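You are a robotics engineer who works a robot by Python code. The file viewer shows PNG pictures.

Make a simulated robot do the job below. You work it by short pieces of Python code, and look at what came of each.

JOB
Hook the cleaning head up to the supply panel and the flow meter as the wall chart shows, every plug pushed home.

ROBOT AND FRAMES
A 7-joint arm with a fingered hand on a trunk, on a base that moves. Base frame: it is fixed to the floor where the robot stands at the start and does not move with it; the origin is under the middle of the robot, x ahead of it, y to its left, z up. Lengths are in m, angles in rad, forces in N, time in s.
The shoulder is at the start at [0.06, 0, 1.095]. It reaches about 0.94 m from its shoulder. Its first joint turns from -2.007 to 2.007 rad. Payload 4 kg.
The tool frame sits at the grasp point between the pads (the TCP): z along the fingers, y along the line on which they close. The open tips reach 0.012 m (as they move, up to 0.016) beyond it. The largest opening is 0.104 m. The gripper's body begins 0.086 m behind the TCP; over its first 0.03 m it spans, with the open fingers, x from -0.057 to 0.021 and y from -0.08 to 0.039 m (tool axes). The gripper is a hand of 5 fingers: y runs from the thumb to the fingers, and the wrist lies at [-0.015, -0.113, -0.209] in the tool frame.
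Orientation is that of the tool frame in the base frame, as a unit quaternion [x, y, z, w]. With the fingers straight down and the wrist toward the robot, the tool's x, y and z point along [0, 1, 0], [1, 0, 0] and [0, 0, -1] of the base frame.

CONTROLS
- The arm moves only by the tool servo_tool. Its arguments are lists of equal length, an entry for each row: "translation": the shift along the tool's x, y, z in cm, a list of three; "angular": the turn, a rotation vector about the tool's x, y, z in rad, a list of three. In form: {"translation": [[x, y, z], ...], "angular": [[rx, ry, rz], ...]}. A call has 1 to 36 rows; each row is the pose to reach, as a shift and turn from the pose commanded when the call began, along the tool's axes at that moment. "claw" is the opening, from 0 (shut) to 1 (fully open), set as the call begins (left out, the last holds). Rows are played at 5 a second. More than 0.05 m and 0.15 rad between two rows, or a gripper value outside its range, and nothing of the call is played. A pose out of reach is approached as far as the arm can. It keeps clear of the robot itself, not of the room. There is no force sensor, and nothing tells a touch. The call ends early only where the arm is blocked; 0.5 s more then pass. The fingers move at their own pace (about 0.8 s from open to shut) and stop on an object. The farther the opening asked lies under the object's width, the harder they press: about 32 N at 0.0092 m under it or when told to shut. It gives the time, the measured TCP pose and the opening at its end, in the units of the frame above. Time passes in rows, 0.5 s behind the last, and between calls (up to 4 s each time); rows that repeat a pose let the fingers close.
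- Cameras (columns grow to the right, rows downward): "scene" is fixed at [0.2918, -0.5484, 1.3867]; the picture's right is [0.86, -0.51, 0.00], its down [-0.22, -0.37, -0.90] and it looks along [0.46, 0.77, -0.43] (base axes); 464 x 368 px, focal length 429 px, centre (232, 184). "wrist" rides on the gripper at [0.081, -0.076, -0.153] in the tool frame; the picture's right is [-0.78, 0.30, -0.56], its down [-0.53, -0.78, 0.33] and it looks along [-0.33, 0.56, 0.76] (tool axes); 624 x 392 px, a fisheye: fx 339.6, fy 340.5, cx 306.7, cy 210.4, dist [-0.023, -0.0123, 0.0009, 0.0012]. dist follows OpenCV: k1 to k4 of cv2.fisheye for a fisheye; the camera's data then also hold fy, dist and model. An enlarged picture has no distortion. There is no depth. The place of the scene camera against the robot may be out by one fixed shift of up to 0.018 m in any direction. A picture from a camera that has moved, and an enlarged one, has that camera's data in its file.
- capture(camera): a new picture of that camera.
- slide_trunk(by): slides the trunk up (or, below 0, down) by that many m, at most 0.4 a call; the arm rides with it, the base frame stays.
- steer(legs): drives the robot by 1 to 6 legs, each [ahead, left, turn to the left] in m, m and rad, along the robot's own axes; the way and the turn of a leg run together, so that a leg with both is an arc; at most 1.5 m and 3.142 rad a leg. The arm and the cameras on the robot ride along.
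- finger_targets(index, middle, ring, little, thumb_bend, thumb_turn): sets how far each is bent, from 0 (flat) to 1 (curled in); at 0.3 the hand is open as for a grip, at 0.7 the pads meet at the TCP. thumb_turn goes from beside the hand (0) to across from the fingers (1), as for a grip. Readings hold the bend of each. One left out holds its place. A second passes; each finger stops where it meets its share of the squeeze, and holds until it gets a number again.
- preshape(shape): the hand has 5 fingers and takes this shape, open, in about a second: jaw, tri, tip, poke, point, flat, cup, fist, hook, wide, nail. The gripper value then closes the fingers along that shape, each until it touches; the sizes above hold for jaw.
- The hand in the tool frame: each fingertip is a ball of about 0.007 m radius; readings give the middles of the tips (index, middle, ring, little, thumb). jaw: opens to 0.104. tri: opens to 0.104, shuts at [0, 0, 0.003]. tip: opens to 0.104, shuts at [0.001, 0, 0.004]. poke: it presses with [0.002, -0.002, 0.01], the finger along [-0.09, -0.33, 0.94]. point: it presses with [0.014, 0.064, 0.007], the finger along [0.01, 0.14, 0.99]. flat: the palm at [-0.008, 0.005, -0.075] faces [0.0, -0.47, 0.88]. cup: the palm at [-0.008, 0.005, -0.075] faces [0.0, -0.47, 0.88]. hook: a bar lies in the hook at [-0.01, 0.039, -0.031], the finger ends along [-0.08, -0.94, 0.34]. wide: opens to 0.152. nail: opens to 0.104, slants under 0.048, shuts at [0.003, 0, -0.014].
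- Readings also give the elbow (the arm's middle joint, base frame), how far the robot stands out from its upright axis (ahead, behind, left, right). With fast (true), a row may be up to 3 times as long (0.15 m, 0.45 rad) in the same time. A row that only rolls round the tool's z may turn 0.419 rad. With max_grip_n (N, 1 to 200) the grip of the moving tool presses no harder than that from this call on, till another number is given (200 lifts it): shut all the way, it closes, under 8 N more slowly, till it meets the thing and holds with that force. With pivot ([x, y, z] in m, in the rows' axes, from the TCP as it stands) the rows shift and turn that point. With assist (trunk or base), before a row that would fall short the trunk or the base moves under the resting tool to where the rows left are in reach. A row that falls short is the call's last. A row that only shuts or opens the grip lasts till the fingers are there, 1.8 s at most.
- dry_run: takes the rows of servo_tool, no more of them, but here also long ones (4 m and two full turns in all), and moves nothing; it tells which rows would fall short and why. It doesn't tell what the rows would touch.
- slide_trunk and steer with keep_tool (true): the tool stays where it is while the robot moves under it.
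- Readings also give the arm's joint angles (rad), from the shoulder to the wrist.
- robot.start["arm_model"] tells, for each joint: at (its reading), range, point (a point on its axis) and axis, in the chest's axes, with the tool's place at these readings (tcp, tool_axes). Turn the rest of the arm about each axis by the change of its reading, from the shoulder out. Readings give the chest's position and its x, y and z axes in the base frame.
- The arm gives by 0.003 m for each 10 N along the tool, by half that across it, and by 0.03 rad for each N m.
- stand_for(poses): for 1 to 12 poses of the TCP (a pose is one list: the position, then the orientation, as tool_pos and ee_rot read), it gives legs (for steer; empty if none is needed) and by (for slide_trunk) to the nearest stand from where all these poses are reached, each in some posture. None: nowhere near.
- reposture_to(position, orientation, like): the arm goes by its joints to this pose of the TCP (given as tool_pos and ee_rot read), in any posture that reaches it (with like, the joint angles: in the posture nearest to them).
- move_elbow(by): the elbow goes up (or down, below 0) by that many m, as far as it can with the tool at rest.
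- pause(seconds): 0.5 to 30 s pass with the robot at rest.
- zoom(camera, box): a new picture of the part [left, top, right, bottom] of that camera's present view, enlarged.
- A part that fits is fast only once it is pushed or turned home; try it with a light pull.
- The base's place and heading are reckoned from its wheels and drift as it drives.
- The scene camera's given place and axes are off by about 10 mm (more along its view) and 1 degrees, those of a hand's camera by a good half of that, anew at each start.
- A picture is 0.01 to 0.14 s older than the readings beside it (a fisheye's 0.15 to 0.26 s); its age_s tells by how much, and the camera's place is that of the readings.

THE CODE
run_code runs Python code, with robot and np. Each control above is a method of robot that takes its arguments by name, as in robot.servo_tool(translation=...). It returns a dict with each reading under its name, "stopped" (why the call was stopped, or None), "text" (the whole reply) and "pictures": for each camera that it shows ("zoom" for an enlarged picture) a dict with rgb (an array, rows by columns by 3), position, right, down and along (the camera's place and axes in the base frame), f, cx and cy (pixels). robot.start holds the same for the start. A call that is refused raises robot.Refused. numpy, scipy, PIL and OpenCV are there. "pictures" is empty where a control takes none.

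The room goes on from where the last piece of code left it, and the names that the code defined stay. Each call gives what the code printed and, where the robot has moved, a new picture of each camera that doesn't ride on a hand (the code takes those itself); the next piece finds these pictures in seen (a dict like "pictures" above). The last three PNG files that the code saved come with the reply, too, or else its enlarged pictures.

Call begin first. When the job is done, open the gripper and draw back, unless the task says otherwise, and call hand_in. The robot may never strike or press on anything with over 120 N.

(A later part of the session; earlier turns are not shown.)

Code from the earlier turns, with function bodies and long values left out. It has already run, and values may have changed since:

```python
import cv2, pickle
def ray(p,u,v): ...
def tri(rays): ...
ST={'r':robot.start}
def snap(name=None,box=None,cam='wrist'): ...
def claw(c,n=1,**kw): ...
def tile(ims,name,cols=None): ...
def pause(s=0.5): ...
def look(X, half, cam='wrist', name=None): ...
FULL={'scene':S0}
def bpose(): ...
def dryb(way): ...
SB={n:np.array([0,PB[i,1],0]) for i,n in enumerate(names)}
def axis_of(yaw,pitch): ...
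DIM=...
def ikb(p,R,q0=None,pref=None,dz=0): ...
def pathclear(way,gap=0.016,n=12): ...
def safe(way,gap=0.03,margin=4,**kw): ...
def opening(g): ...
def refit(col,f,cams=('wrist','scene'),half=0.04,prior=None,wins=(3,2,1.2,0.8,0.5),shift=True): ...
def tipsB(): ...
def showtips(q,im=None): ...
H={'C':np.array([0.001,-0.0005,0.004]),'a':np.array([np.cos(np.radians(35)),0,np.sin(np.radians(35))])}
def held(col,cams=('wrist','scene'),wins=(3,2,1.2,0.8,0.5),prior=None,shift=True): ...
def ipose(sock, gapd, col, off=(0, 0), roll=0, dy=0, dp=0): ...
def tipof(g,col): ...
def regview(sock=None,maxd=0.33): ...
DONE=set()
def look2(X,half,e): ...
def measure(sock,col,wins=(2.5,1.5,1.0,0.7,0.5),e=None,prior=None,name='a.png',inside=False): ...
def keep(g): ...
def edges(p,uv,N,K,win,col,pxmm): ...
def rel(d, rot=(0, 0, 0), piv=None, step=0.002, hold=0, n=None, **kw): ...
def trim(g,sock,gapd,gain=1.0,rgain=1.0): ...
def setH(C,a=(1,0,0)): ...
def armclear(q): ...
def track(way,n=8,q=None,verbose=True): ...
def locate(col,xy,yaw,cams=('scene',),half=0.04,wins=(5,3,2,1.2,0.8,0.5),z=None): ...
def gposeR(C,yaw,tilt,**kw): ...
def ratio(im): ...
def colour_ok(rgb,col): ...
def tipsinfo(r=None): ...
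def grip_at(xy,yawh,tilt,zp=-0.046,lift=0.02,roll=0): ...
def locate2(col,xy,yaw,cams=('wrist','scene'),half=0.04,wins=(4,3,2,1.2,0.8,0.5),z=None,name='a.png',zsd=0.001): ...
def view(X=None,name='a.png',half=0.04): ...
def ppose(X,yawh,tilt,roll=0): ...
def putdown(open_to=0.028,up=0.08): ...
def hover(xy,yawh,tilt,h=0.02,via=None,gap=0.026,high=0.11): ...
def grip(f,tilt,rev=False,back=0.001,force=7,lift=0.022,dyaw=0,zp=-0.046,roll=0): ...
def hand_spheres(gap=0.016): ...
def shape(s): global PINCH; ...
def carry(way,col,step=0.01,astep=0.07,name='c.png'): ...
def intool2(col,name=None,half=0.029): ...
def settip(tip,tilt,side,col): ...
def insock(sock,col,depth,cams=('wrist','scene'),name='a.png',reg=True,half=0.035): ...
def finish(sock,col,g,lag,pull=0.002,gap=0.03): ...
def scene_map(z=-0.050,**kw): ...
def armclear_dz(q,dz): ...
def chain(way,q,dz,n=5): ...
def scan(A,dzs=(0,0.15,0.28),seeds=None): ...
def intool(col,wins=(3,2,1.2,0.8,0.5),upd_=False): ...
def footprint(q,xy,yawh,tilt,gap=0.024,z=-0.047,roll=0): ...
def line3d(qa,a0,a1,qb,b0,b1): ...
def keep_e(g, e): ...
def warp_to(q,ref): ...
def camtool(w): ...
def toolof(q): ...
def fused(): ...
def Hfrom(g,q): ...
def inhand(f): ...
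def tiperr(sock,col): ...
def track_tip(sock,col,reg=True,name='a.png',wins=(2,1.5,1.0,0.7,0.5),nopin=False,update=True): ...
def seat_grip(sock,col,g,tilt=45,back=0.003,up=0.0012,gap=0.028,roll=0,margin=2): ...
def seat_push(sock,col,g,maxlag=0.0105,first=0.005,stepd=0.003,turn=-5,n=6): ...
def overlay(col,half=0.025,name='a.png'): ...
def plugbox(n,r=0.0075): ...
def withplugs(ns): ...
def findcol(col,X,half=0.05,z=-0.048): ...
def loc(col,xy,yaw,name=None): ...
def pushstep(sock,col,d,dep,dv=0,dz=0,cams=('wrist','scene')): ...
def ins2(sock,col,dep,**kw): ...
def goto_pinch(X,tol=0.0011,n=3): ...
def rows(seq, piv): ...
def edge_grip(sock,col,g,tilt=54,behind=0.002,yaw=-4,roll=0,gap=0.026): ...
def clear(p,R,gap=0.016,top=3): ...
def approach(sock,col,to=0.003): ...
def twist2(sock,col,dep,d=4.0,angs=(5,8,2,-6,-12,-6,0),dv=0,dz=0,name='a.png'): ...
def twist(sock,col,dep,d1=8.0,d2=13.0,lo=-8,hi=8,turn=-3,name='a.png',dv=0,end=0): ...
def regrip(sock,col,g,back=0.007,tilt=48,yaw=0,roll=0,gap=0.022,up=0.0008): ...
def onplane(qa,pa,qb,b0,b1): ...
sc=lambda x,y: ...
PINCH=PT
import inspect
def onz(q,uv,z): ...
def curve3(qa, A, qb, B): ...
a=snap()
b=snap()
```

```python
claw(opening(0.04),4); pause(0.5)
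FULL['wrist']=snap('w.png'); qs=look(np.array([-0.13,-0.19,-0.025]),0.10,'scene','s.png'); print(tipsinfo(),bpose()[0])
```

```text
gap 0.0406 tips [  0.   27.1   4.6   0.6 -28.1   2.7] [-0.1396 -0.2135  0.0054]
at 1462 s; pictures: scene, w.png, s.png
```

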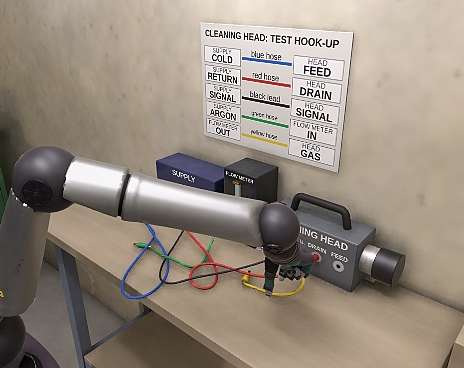

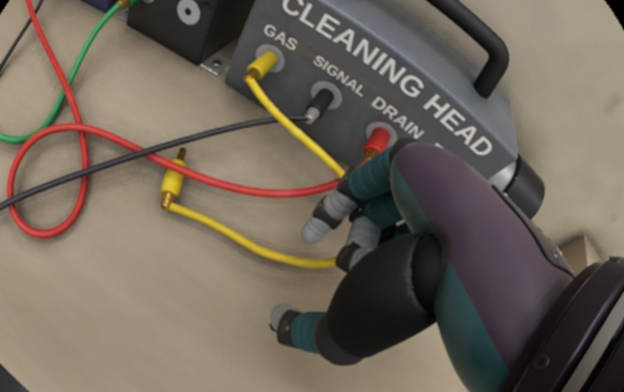

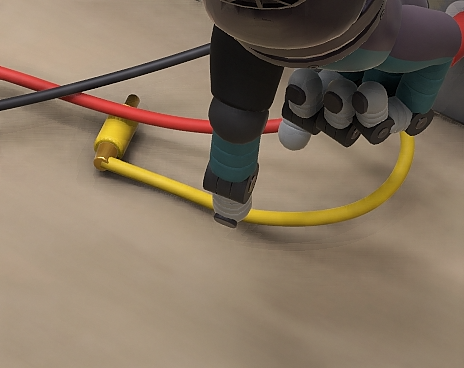

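```python
rel([-0.01,0,0.07],step=0.012)
safe([ppose([-0.15,-0.14,0.07],25,16)],gap=0.04,step=0.025)
shape('nail'); claw(opening(0.026),3,max_grip_n=200)
safe([ppose([-0.135,-0.125,0.02],25,16)],gap=0.026,step=0.02); pause(0.6)
FULL['wrist']=snap('w.png'); qw=look(np.array([-0.12,-0.12,-0.047]),0.075,'wrist','a.png'); qs=look(np.array([-0.12,-0.12,-0.045]),0.08,'scene','s.png')
```

```text
moved [-9.8 -0.9 69.6] asked [-10.   0.  70.] rot [0. 0. 0.] gap 0.0406 [  0.   27.1   4.6   0.6 -28.1   2.7]
at [-0.1529 -0.14    0.0754] err [-1.3  0.7  2.3] [-0.2  -0.53 -0.04] gap 0.0406 q [0.403, 0.021, -0.084, 1.738, -0.281, 0.719, 0.89]
at [-0.1355 -0.1244  0.0076] err [-1.8  0.3  2.4] [-0.15  0.27  0.12] gap 0.0271 q [0.353, 0.106, -0.077, 1.847, -0.414, 0.569, 1.077]
at 1471 s; pictures: scene, w.png, a.png, s.png
```

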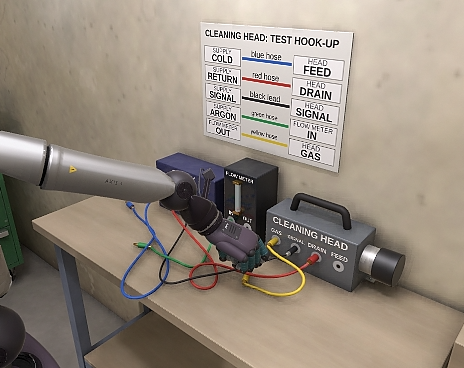

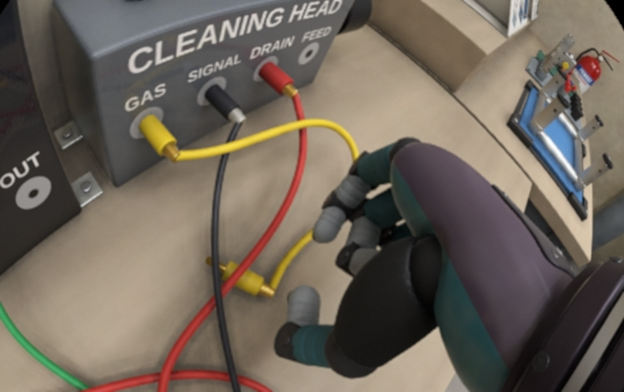

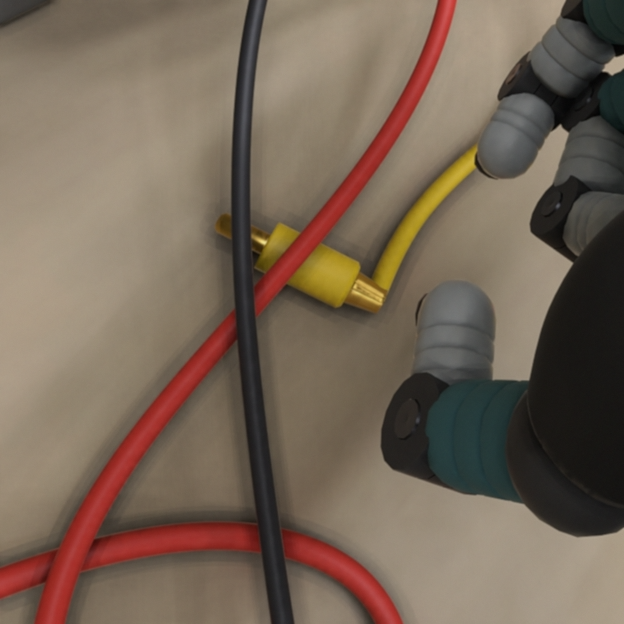

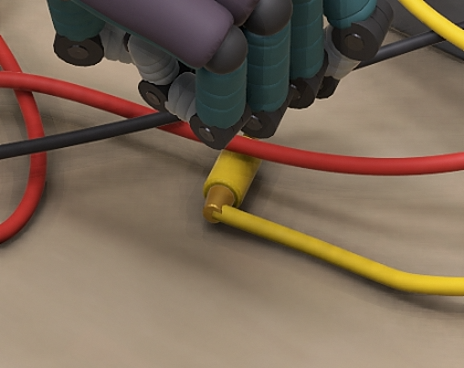

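```python
t_=onz(qw,(383,298),-0.048); p_=onz(qw,(218,222),-0.048); c_=onz(qw,(307,266),-0.048); yw=np.degrees(np.arctan2(*(p_-t_)[[1,0]])); print(t_,p_,c_,yw)
f=locate2('y',c_[:2],yw,cams=('wrist',),half=0.035,name=None)
print('red'); curve3(qw,[(430,50),(380,150),(310,240),(260,295),(180,390),(100,510)],qs,[(0,85),(60,88),(120,108),(190,132),(260,151),(340,163),(400,165),(463,160)])
yw=np.degrees(f['yaw']); xy=f['C'][:2]-0.005*axis_of(f['yaw'],0)[:2]
tile([f['ov'][0],footprint(qw,xy,yw+6,16,gap=0.024)],'a.png')
```

```text
[-0.1331 -0.1235 -0.048 ] [-0.0867 -0.1034 -0.048 ] [-0.1121 -0.1135 -0.048 ] 23.43001525945917
plug [-0.1122 -0.1137 -0.0476] [21.6  0. ] [53] [-0.  0.]
red
   (430, 50) 0.1 [-0.0893 -0.1783 -0.0242]
   (380, 150) 0.1 [-0.1023 -0.1464 -0.0314]
   (310, 240) 0.1 [-0.1085 -0.1153 -0.037 ]
   (260, 295) 0.2 [-0.1108 -0.0965 -0.0394]
   (180, 390) 0.1 [-0.1158 -0.0681 -0.0397]
   (100, 510) 0.1 [-0.1242 -0.0408 -0.0383]
at 1471 s; pictures: a.png
```

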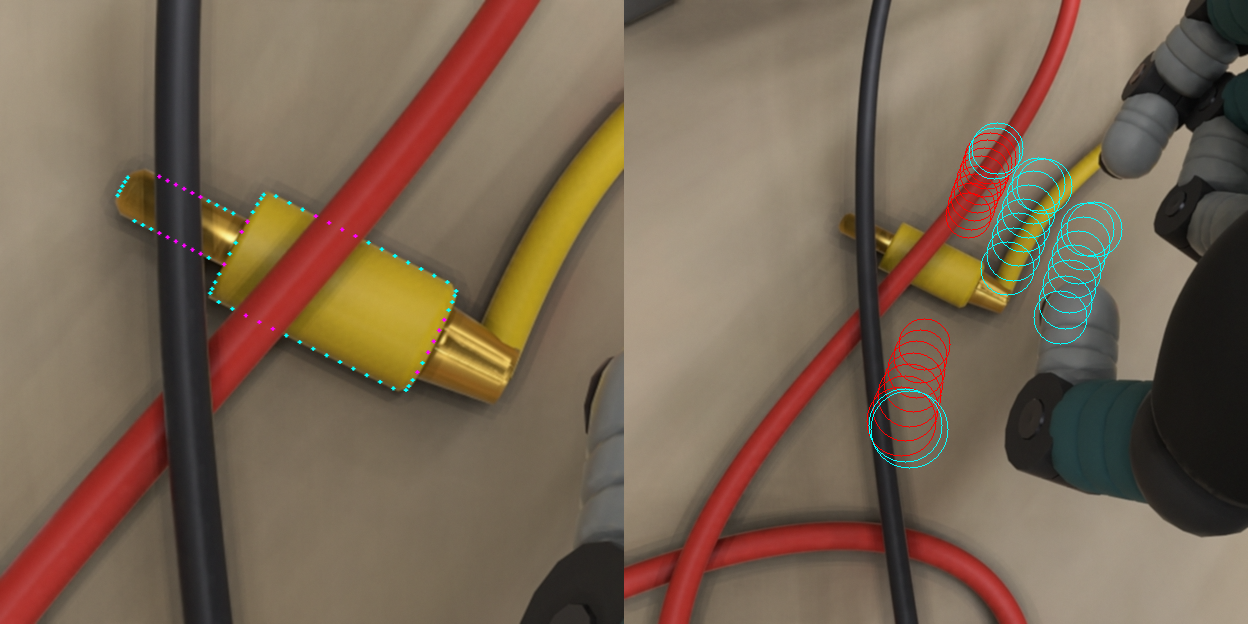

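```python
xy=f['C'][:2]-0.008*axis_of(f['yaw'],0)[:2]; print(xy)
claw(opening(0.023),3,max_grip_n=200)
A=ppose(np.r_[xy,-0.018],11,16)
print(pathclear([A],0.023), clear(*ppose(np.r_[xy,-0.046],11,16),0.023,6))
safe([A],gap=0.023,step=0.01); pause(0.5)
print(goto_pinch(np.r_[xy,-0.024]))
FULL['wrist']=snap('w.png'); qw=look(np.array([-0.12,-0.115,-0.047]),0.05,'wrist'); qs=look(np.array([-0.12,-0.12,-0.04]),0.07,'scene')
tile([footprint(qw,xy,11,16,gap=0.023),cv2.resize(qs['rgb'],(787,624))],'a.png'); print(ST['r']['joint angles'])
```

```text
[-0.1196 -0.1167]
(28.6, 'table', 'index') [(0.6, 'table', 'index'), (1.0, 'table', 'thumb'), (7.4, 'table', 'mid'), (8.2, 'table', 'ring'), (15.8, 'table', 'little'), (62.1, 'tube', 'cam')]
at [-0.118  -0.1174 -0.0343] err [ 0.3 -0.7 -1.5] [ 0.05 -0.03 -0.23] gap 0.0234 q [0.187, 0.223, -0.136, 1.84, -0.707, 0.649, 1.641]
moved [-1.1  1.3 -4.8] asked [-0.2  1.1 -4. ] rot [0. 0. 0.] gap 0.0234 [  3.3  18.3 -13.9   3.2 -19.1 -14.5]
moved [-1.  -0.2  2.4] asked [ 0.6 -0.5  0.7] rot [0. 0. 0.] gap 0.0234 [  3.3  18.3 -13.9   3.2 -19.1 -14.5]
moved [ 2.6 -1.5 -1.1] asked [-0.2 -0.6 -0.9] rot [0. 0. 0.] gap 0.0234 [  3.3  18.3 -13.9   3.2 -19.1 -14.5]
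[-0.1191 -0.1174 -0.0227]
[0.185, 0.23, -0.14, 1.843, -0.716, 0.641, 1.653]
at 1478 s; pictures: scene, w.png, a.png
```

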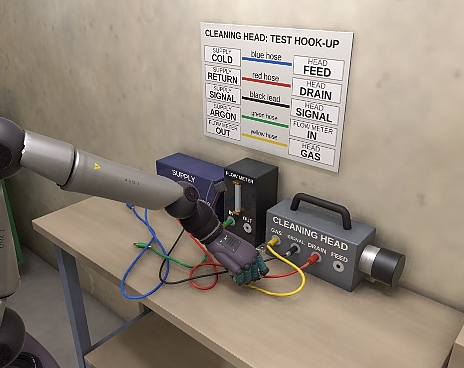

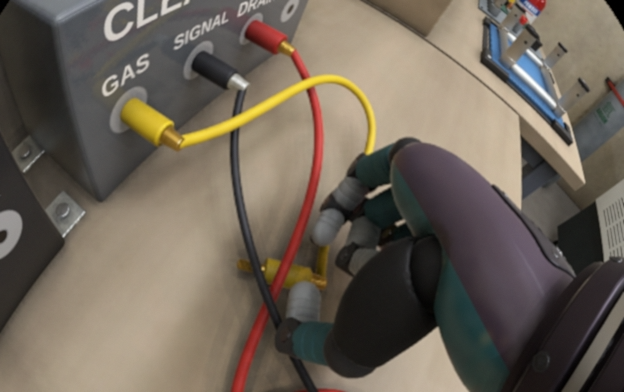

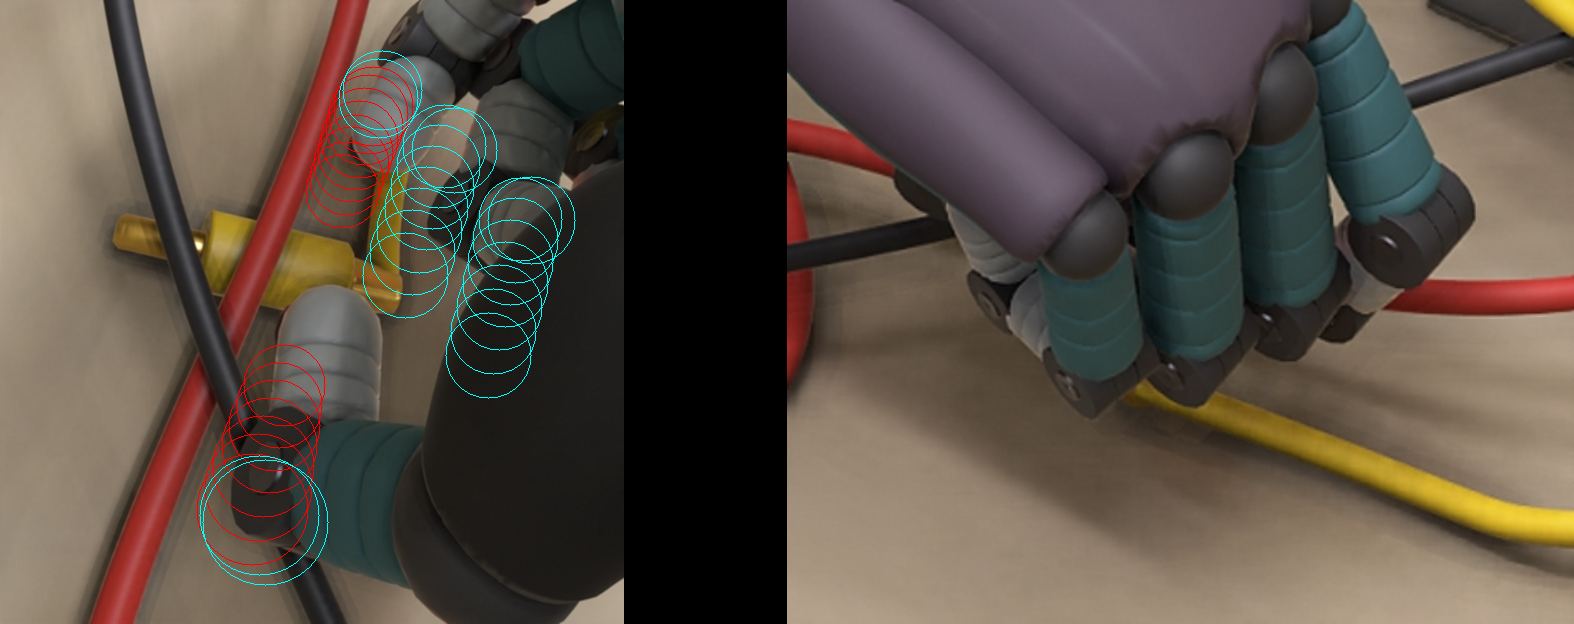

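```python
rel([0,0.0005,-0.012],step=0.003); pause(0.5); pp,RR=fused(); print(pp+RR@PINCH)
rel([0,0,-0.0095],step=0.002); pause(0.5); pp,RR=fused(); print(pp+RR@PINCH)
FULL['wrist']=snap('w.png'); qw=look(np.array([-0.12,-0.115,-0.047]),0.05,'wrist'); qs=look(np.array([-0.12,-0.12,-0.04]),0.07,'scene')
tile([qw,cv2.resize(qs['rgb'],(787,624))],'a.png')
```

```text
moved [  0.1  -0.8 -15.4] asked [  0.    0.5 -12. ] rot [ 0.  -0.  -0.1] gap 0.0231 [  3.3  18.3 -13.9   3.2 -19.1 -14.5]
[-0.1191 -0.1196 -0.0365]
moved [ 1.  -0.2 -8.3] asked [ 0.   0.  -9.5] rot [ 0.1 -0.1  0.2] gap 0.0228 [  3.3  18.3 -13.9   3.4 -19.3 -15.1]
[-0.1188 -0.1178 -0.0458]
at 1482 s; pictures: scene, w.png, a.png
```

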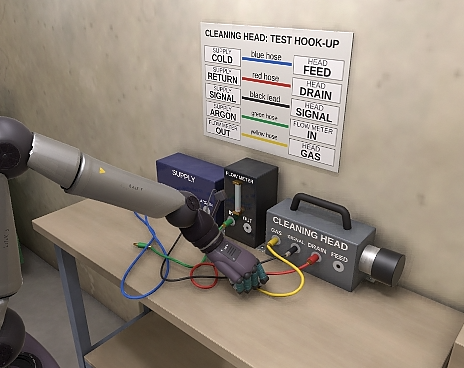

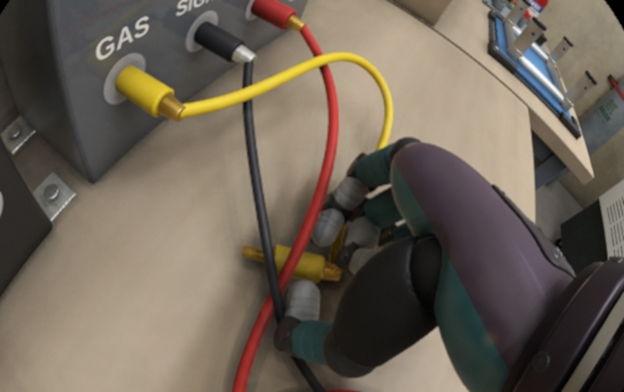

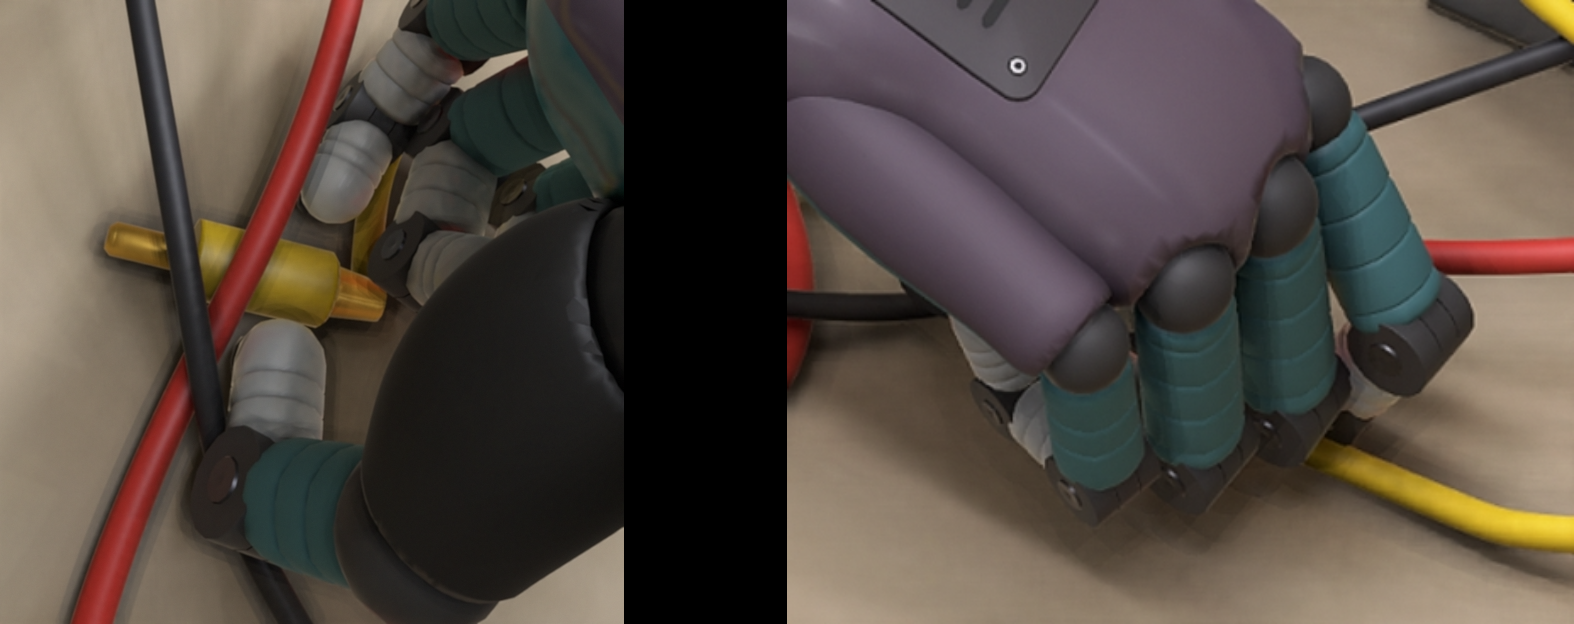

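```python
rel([0.002,0.001,0],n=2)
claw(0,5,max_grip_n=7); print(tipsinfo())
FULL['wrist']=snap(); a=look(np.array([-0.118,-0.115,-0.047]),0.045,'wrist')
rel([-0.008,-0.006,0.0015],step=0.002)
rel([-0.030,-0.032,0.000],rot=(0,0,0.15),step=0.004); pause(0.6); print(tipsinfo())
FULL['wrist']=snap('w.png'); pp,RR=fused(); print(pp+RR@PINCH); b=look(pp+RR@PINCH,0.045,'wrist'); tile([a,b],'a.png')
```

```text
moved [2.  0.5 0.2] asked [2. 1. 0.] rot [ 0.  -0.  -0.2] gap 0.024 [  3.3  18.3 -13.9   1.6 -19.4 -14.6]
gap 0.0089 tips [  2.3  10.3 -14.4   3.5 -13.8 -14.7]
moved [-8.7 -8.3  0.8] asked [-8.  -6.   1.5] rot [-0.1 -0.1 -0. ] gap 0.0083 [  2.6   9.5 -12.7   3.5 -13.8 -14.7]
moved [-28.9 -31.8   0.5] asked [-30. -32.   0.] rot [ 0.2 -0.1  8.6] gap 0.0081 [  2.6   9.5 -12.7   3.5 -13.8 -14.7]
gap 0.0081 tips [  2.6   9.5 -12.7   3.5 -13.8 -14.7]
[-0.1538 -0.1548 -0.0436]
at 1490 s; pictures: scene, w.png, a.png
```

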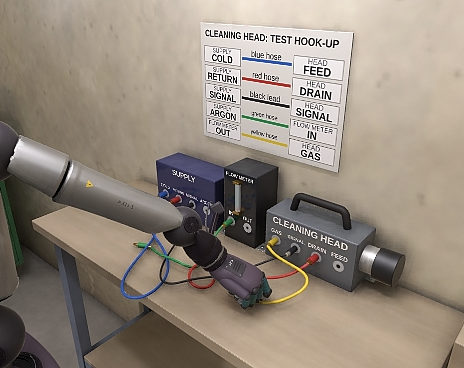

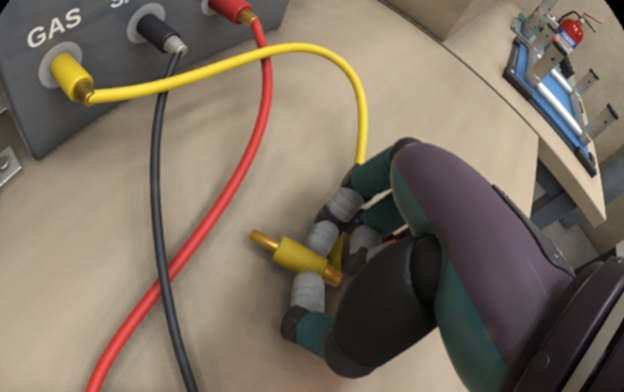

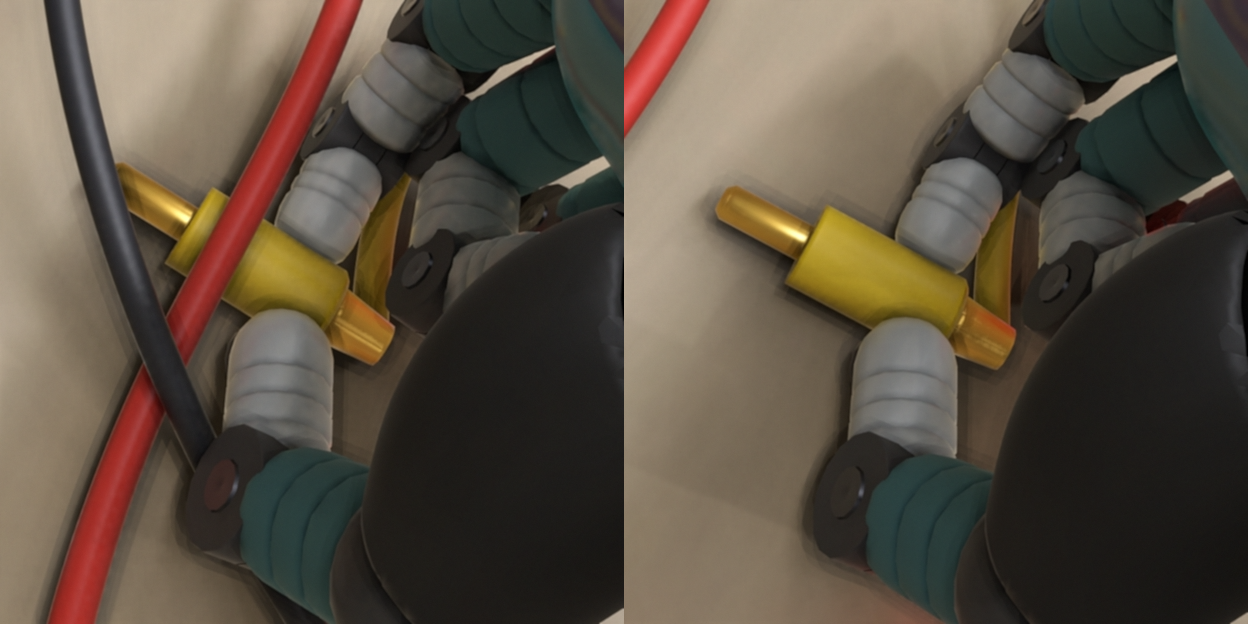

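```python
print(DIM, H)
t_=onz(b,(1010-624,350),-0.047); p_=onz(b,(722-624,200),-0.047); c_=onz(b,(877-624,275),-0.047); yw=np.degrees(np.arctan2(*(p_-t_)[[1,0]])); print(t_,p_,c_,yw)
f=locate2('y',c_[:2],yw,cams=('wrist',),half=0.035,name='a.png')
p,R=fused(); print(p+R@PINCH, np.degrees(np.arctan2(R[1,0],R[0,0])), R.T@(f['C']-p)-PINCH, R.T@f['a'])
```

```text
{'r': [0.0079, 0.026, 0.0039, 0.0177], 'b': [0.0079, 0.026, 0.0039, 0.0177], 'g': [0.0069, 0.026, 0.0029, 0.0147], 'y': [0.0069, 0.026, 0.0029, 0.0147], 'k': [0.0069, 0.026, 0.0019, 0.0137]} {'C': array([ 0.0042, -0.0011, -0.0112]), 'a': array([ 0.9702, -0.1836,  0.1581])}
[-0.1697 -0.1581 -0.047 ] [-0.12   -0.1445 -0.047 ] [-0.1459 -0.1525 -0.047 ] 15.356301017785809
plug [-0.1468 -0.1519 -0.0475] [14.7  0.1] [59] [-0.  0.]
[-0.1538 -0.1548 -0.0436] 19.346030398624958 [ 0.0062 -0.0003  0.0059] [0.9581 0.0825 0.2743]
at 1490 s; pictures: a.png
```

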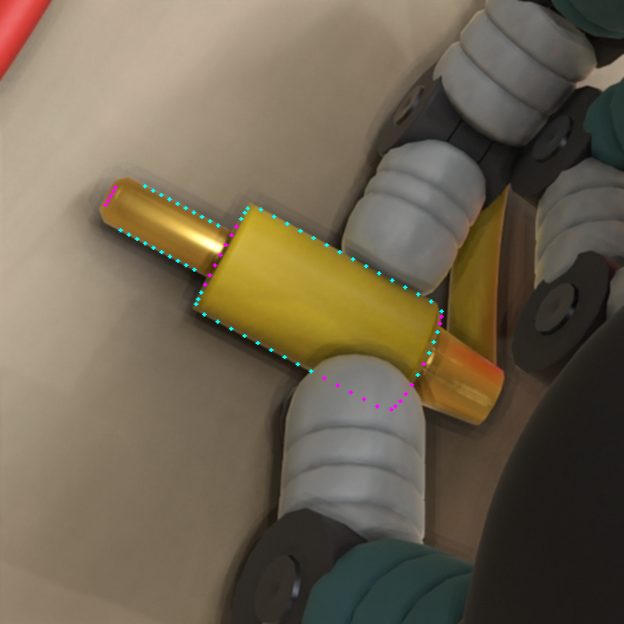

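```python
p,R=bpose()
rel([0.012,0.002,-0.002],step=0.002); pause(0.5)
claw(opening(0.0165),4,max_grip_n=200); pause(0.5)
pp,RR=fused(); print(pp+RR@PINCH,tipsinfo())
f=locate2('y',f['C'][:2]+[0.012,0.002],14.7,cams=('wrist',),half=0.035,name='a.png')
```

```text
moved [10.6  3.2 -1.3] asked [12.  2. -2.] rot [-0.1 -0.  -0. ] gap 0.0082 [  2.6   9.5 -12.7   3.5 -13.8 -14.7]
[-0.143  -0.1528 -0.0464] gap 0.0170 tips [  3.2  16.4 -13.4   3.4 -15.8 -14.5]
plug [-0.1389 -0.1524 -0.0476] [22.  0.] [65] [ 0. -0.]
at 1494 s; pictures: scene, a.png
```

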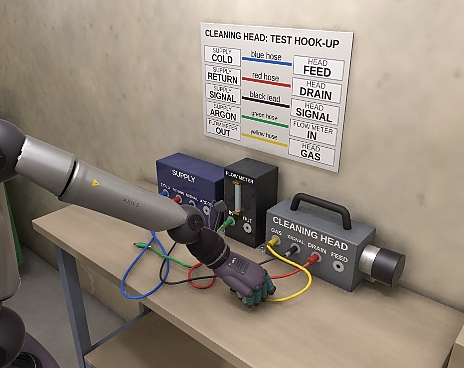

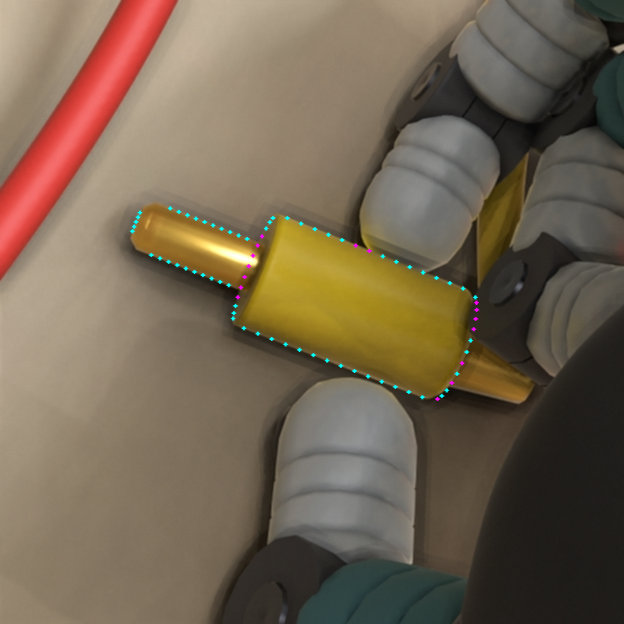

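```python
p,R=bpose()
rel([-0.0008,-0.0008,0],rot=(0,0,np.radians(8)),piv=p+R@PINCH,n=5); rel([0,0,-0.0015],n=2)
claw(0,6,max_grip_n=8.5); print('closed',tipsinfo())
f=locate2('y',f['C'][:2],22,cams=('wrist',),half=0.035,name=None)
p,R=toolof(f['ims'][0]); H['C'],H['a']=R.T@(f['C']-p),R.T@f['a']; print(H, np.degrees(np.arcsin(H['a'][1])))
rel([-0.003,0,0.024],step=0.005); pause(0.6); print(tipsinfo())
g=intool2('y',name='b.png') if 'name' in inspect.signature(intool2).parameters else intool2('y')
tile([f['ov'][0],g['ov'][0]],'a.png'); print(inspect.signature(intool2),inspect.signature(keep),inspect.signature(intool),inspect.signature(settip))
```

```text
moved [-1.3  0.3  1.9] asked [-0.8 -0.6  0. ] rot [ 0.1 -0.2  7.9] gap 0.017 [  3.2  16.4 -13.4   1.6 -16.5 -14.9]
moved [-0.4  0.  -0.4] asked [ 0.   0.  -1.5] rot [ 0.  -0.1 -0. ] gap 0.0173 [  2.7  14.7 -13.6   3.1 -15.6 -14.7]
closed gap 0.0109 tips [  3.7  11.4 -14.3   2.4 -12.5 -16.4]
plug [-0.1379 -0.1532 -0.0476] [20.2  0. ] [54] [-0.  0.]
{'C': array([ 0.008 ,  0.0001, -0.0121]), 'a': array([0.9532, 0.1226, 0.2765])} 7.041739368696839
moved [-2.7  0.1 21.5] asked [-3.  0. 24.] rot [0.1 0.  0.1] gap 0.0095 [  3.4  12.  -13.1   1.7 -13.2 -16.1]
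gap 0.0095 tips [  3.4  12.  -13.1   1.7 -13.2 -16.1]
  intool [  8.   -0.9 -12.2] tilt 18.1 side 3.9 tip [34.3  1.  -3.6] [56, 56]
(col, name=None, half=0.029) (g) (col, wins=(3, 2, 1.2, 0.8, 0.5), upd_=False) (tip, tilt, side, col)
at 1501 s; pictures: scene, b.png, a.png
```

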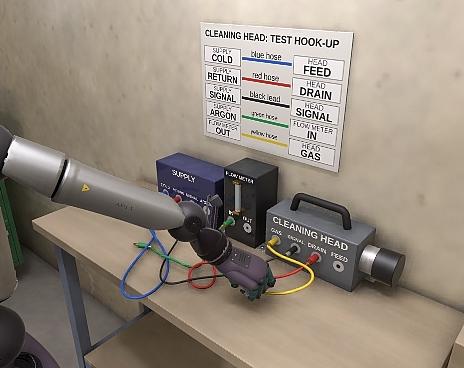

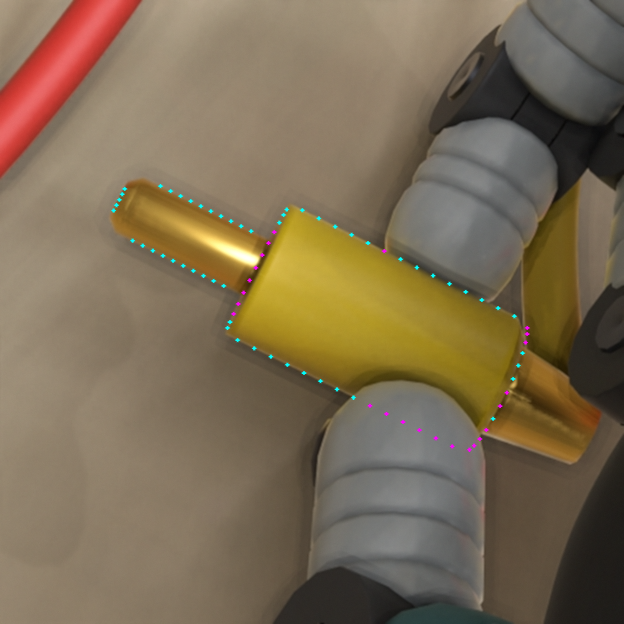

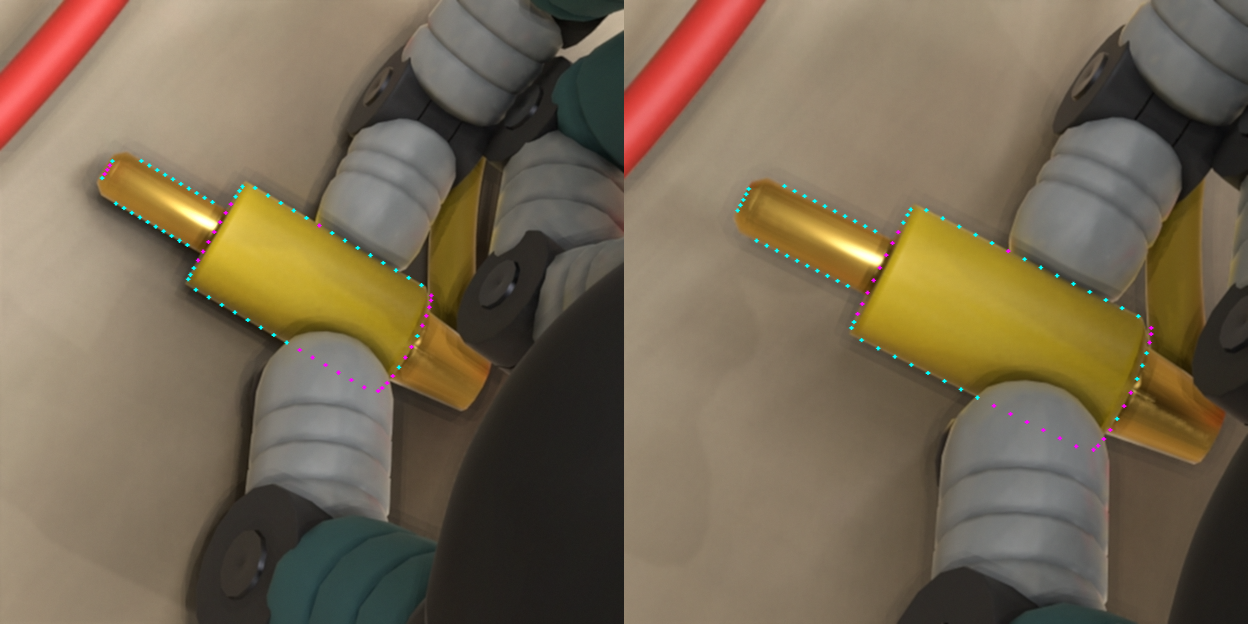

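```python
keep(g); withplugs(DONE); print(H)
for roll in (0,5,10,15,20):
    for dy in (0,3):
        for d in (0.0,-0.008):
            A=ipose('out',d,'y',roll=roll,dy=dy); print(roll,dy,d,clear(*A,0.0095,4),clear(*A,0.021,2))
```

```text
{'C': array([ 0.008 , -0.0009, -0.0122]), 'a': array([0.9484, 0.0674, 0.3098])}
0 0 0.0 [(-0.2, 'fm', 'cam'), (10.0, 'p_in', 'thumb'), (14.2, 'tube', 'thumb'), (24.1, 'fm', 'index')] [(-0.2, 'fm', 'cam'), (4.5, 'p_in', 'thumb')]
0 0 -0.008 [(-1.7, 'fm', 'cam'), (6.3, 'tube', 'thumb'), (8.0, 'p_in', 'thumb'), (16.1, 'fm', 'index')] [(-1.7, 'fm', 'cam'), (2.9, 'p_in', 'thumb')]
0 3 0.0 [(1.8, 'fm', 'cam'), (12.1, 'p_in', 'thumb'), (15.9, 'tube', 'thumb'), (22.8, 'fm', 'index')] [(1.8, 'fm', 'cam'), (6.7, 'p_in', 'thumb')]
0 3 -0.008 [(-1.3, 'fm', 'cam'), (8.0, 'tube', 'thumb'), (10.3, 'p_in', 'thumb'), (14.8, 'fm', 'index')] [(-1.3, 'fm', 'cam'), (5.4, 'p_in', 'thumb')]
5 0 0.0 [(5.8, 'fm', 'cam'), (11.3, 'p_in', 'thumb'), (13.7, 'tube', 'thumb'), (24.1, 'fm', 'index')] [(5.8, 'fm', 'cam'), (6.3, 'p_in', 'thumb')]
5 0 -0.008 [(4.7, 'fm', 'cam'), (6.0, 'tube', 'thumb'), (9.3, 'p_in', 'thumb'), (16.2, 'fm', 'index')] [(4.5, 'p_in', 'thumb'), (4.7, 'fm', 'cam')]
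5 3 0.0 [(7.1, 'fm', 'cam'), (13.4, 'p_in', 'thumb'), (15.2, 'tube', 'thumb'), (22.8, 'fm', 'index')] [(7.1, 'fm', 'cam'), (8.4, 'p_in', 'thumb')]
5 3 -0.008 [(4.9, 'fm', 'cam'), (7.5, 'tube', 'thumb'), (11.6, 'p_in', 'thumb'), (14.9, 'fm', 'index')] [(4.9, 'fm', 'cam'), (6.9, 'p_in', 'thumb')]
10 0 0.0 [(10.9, 'fm', 'cam'), (13.1, 'p_in', 'thumb'), (13.2, 'tube', 'thumb'), (24.1, 'fm', 'index')] [(8.6, 'p_in', 'thumb'), (10.9, 'fm', 'cam')]
10 0 -0.008 [(5.3, 'tube', 'thumb'), (9.9, 'fm', 'cam'), (11.1, 'p_in', 'thumb'), (16.2, 'fm', 'index')] [(5.5, 'tube', 'thumb'), (6.8, 'p_in', 'thumb')]
10 3 0.0 [(11.7, 'fm', 'cam'), (14.7, 'tube', 'thumb'), (15.1, 'p_in', 'thumb'), (22.8, 'fm', 'index')] [(10.6, 'p_in', 'thumb'), (11.7, 'fm', 'cam')]
10 3 -0.008 [(6.8, 'tube', 'thumb'), (10.0, 'fm', 'cam'), (13.2, 'p_in', 'thumb'), (14.9, 'fm', 'index')] [(7.2, 'tube', 'thumb'), (9.0, 'p_in', 'thumb')]
15 0 0.0 [(12.9, 'tube', 'thumb'), (14.7, 'fm', 'cam'), (15.2, 'p_in', 'thumb'), (24.1, 'fm', 'index')] [(11.3, 'p_in', 'thumb'), (12.9, 'tube', 'thumb')]
15 0 -0.008 [(5.1, 'tube', 'thumb'), (13.1, 'p_in', 'thumb'), (13.9, 'fm', 'cam'), (16.1, 'fm', 'index')] [(5.2, 'tube', 'thumb'), (9.4, 'p_in', 'thumb')]
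15 3 0.0 [(14.3, 'tube', 'thumb'), (15.2, 'fm', 'cam'), (17.1, 'p_in', 'thumb'), (22.3, 'p_gas', 'index')] [(13.2, 'p_in', 'thumb'), (14.6, 'tube', 'thumb')]
15 3 -0.008 [(6.5, 'tube', 'thumb'), (13.9, 'fm', 'cam'), (14.8, 'fm', 'index'), (15.1, 'head', 'index')] [(6.8, 'tube', 'thumb'), (11.5, 'p_in', 'thumb')]
20 0 0.0 [(12.4, 'tube', 'thumb'), (17.2, 'fm', 'cam'), (17.5, 'p_in', 'thumb'), (22.6, 'p_gas', 'index')] [(12.5, 'tube', 'thumb'), (14.3, 'p_in', 'thumb')]
20 0 -0.008 [(4.6, 'tube', 'thumb'), (15.4, 'p_in', 'thumb'), (16.1, 'fm', 'index'), (16.4, 'fm', 'cam')] [(4.5, 'tube', 'thumb'), (12.3, 'p_in', 'thumb')]
20 3 0.0 [(13.7, 'tube', 'thumb'), (17.5, 'fm', 'cam'), (19.3, 'p_in', 'thumb'), (20.4, 'p_gas', 'index')] [(14.0, 'tube', 'thumb'), (16.0, 'p_in', 'thumb')]
20 3 -0.008 [(5.8, 'tube', 'thumb'), (14.8, 'fm', 'index'), (15.0, 'head', 'index'), (16.4, 'fm', 'cam')] [(6.1, 'tube', 'thumb'), (14.2, 'p_in', 'thumb')]
at 1501 s; pictures: none, as the robot has not moved
```

```python
way=[[ppose([-0.145,-0.14,0.012],22,17,3)],[ppose([-0.135,-0.09,0.015],5,17,6)],[ppose([-0.13,-0.06,0.012],-22,17,6)]]
print([dryb(sum(way[:i+1],[])) for i in range(3)], pathclear(sum(way,[]),0.01))
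ok=carry(way,'y',step=0.008,astep=0.06)
g=measure('out','y')
```

```text
['every row is in reach', 'every row is in reach', 'every row is in reach'] (24.5, 'table', 'index')
  intool [  7.5  -0.3 -11.1] tilt 17.6 side 3.3 [57] gap 0.0095 tips [  3.4  12.  -13.1   1.7 -13.2 -16.1]
  intool [  7.4   0.  -10.4] tilt 15.4 side 2.0 [51] gap 0.0095 tips [  3.4  12.  -13.1   1.7 -13.2 -16.1]
  intool [  7.9  -0.9 -11.9] tilt 17.7 side 3.2 [50] gap 0.0095 tips [  3.4  12.  -13.1   1.7 -13.2 -16.1]
q [0.119, 0.255, 0.023, 1.669, -0.656, 1.203, 2.208]
reg ['out'] [ 0.05 -1.   -0.06 -0.6  -0.02 -0.27] 0.01
tip-socket mm [-97.99 -44.71  14.38] yaw,pitch [-24.2   2.7] [48, 1] sd [0.18 0.24 0.69] [0.9 2.1] | in hand [  8.6  -1.  -14.2] 14.3 1.8
at 1508 s; pictures: scene, c.png, a.png
```

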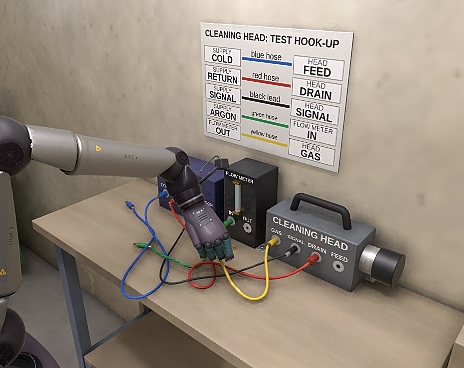

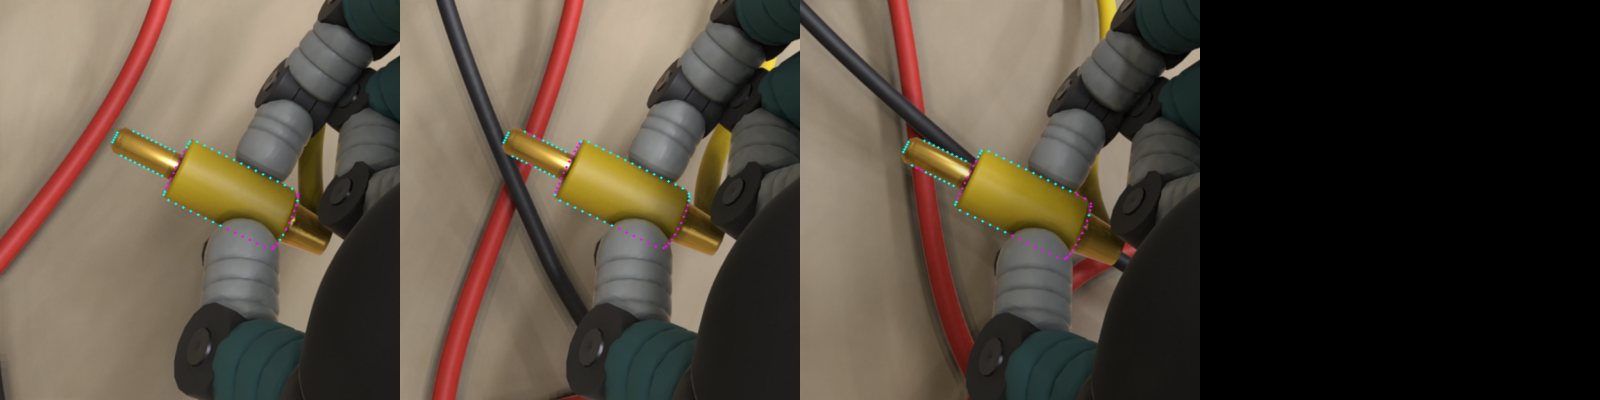

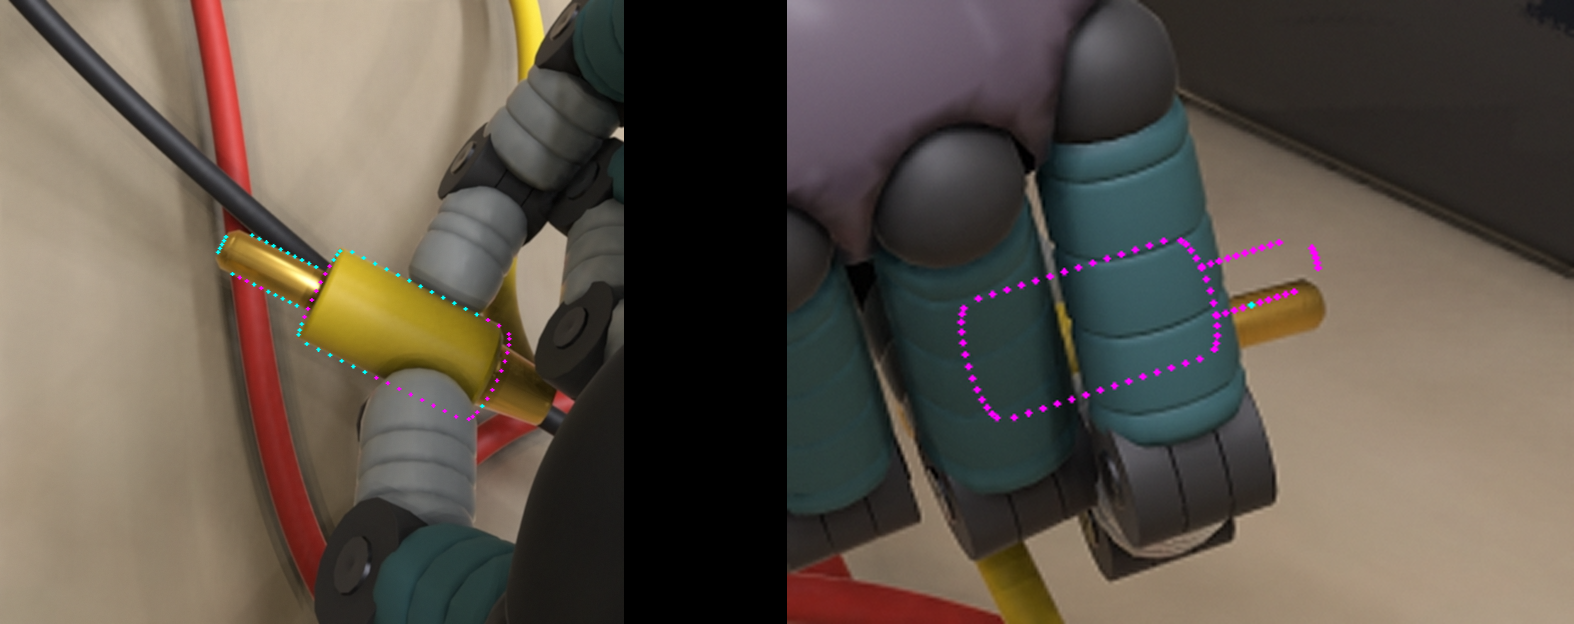

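```python
qa,qb=g['ims']
T=tri([ray(qa,222,245),ray(qb,316,178)]); print(T)
T=T[0] if isinstance(T,tuple) else T
p,R=toolof(qa); t=R.T@(T-p); print(t*1000)
C0=np.array([0.008,-0.0009,-0.0118]); a=(t-C0)/np.linalg.norm(t-C0); print(np.degrees(np.arctan2(a[2],a[0])),np.linalg.norm(t-C0))
H['C'],H['a']=t-a*0.0277,a
g=measure('out','y',wins=(1.5,1.0,0.7,0.5)); Hfrom(g,g['ims'][0]); print(H['C']+H['a']*0.0277)
```

```text
(array([-0.0984, -0.0735,  0.0096]), [np.float64(0.0002694989810032524), np.float64(0.0002694989810033369)])
[34.2683  1.0849 -2.8135]
18.886099915481225 0.02783380038216848
reg ['out'] [ 0.05 -1.   -0.06 -0.6  -0.02 -0.27] 0.01
tip-socket mm [-98.66 -46.37   9.55] yaw,pitch [-25.1  -0.6] [50, 20] sd [0.06 0.05 0.12] [0.2 0.3] | in hand [  7.7   0.6 -11.2] 17.5 3.1
H [  7.6  -0.4 -11.2] 17.5 3.1
[ 0.0339  0.001  -0.0028]
at 1508 s; pictures: a.png
```

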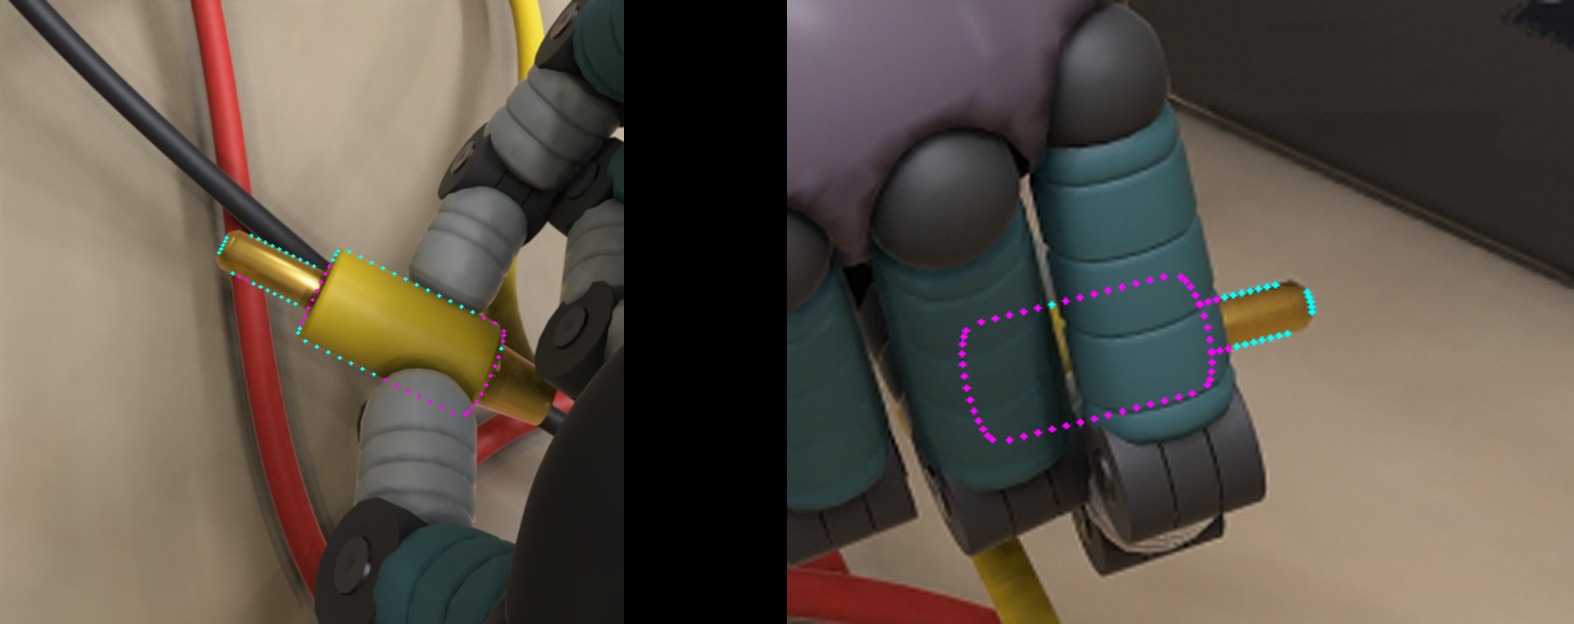

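```python
way=[ipose('out',0.06,'y',roll=10,dy=0),ipose('out',0.02,'y',roll=12,dy=1.5)]
print(clear(*ipose('out',-0.008,'y',roll=12,dy=1.5),0.0095,4))
safe(way,gap=0.0095,step=0.008,astep=0.06); pause(0.6)
tt=track_tip('out','y'); snap('w.png'); look(SB['out']+[-0.03,0,0.03],0.10,'scene','s.png');
```

```text
[(5.1, 'tube', 'thumb'), (12.5, 'fm', 'cam'), (13.0, 'p_in', 'thumb'), (15.7, 'fm', 'index')]
at [-0.0518 -0.0269 -0.0129] err [-0.2 -1.2 -0.1] [ 0.04  0.09 -0.18] gap 0.0095 q [0.243, 0.339, 0.134, 1.574, -0.538, 0.937, 1.761]
no socket seen
tip-socket [-19.8  -3.   -1.1] shift in hand [ 0.1 -0.3 -0. ] yaw,pitch [1.8 0. ] [53] gap 0.0095 tips [  3.4  12.  -13.1   1.7 -13.2 -16.1]
at 1512 s; pictures: scene, a.png, w.png, s.png
```

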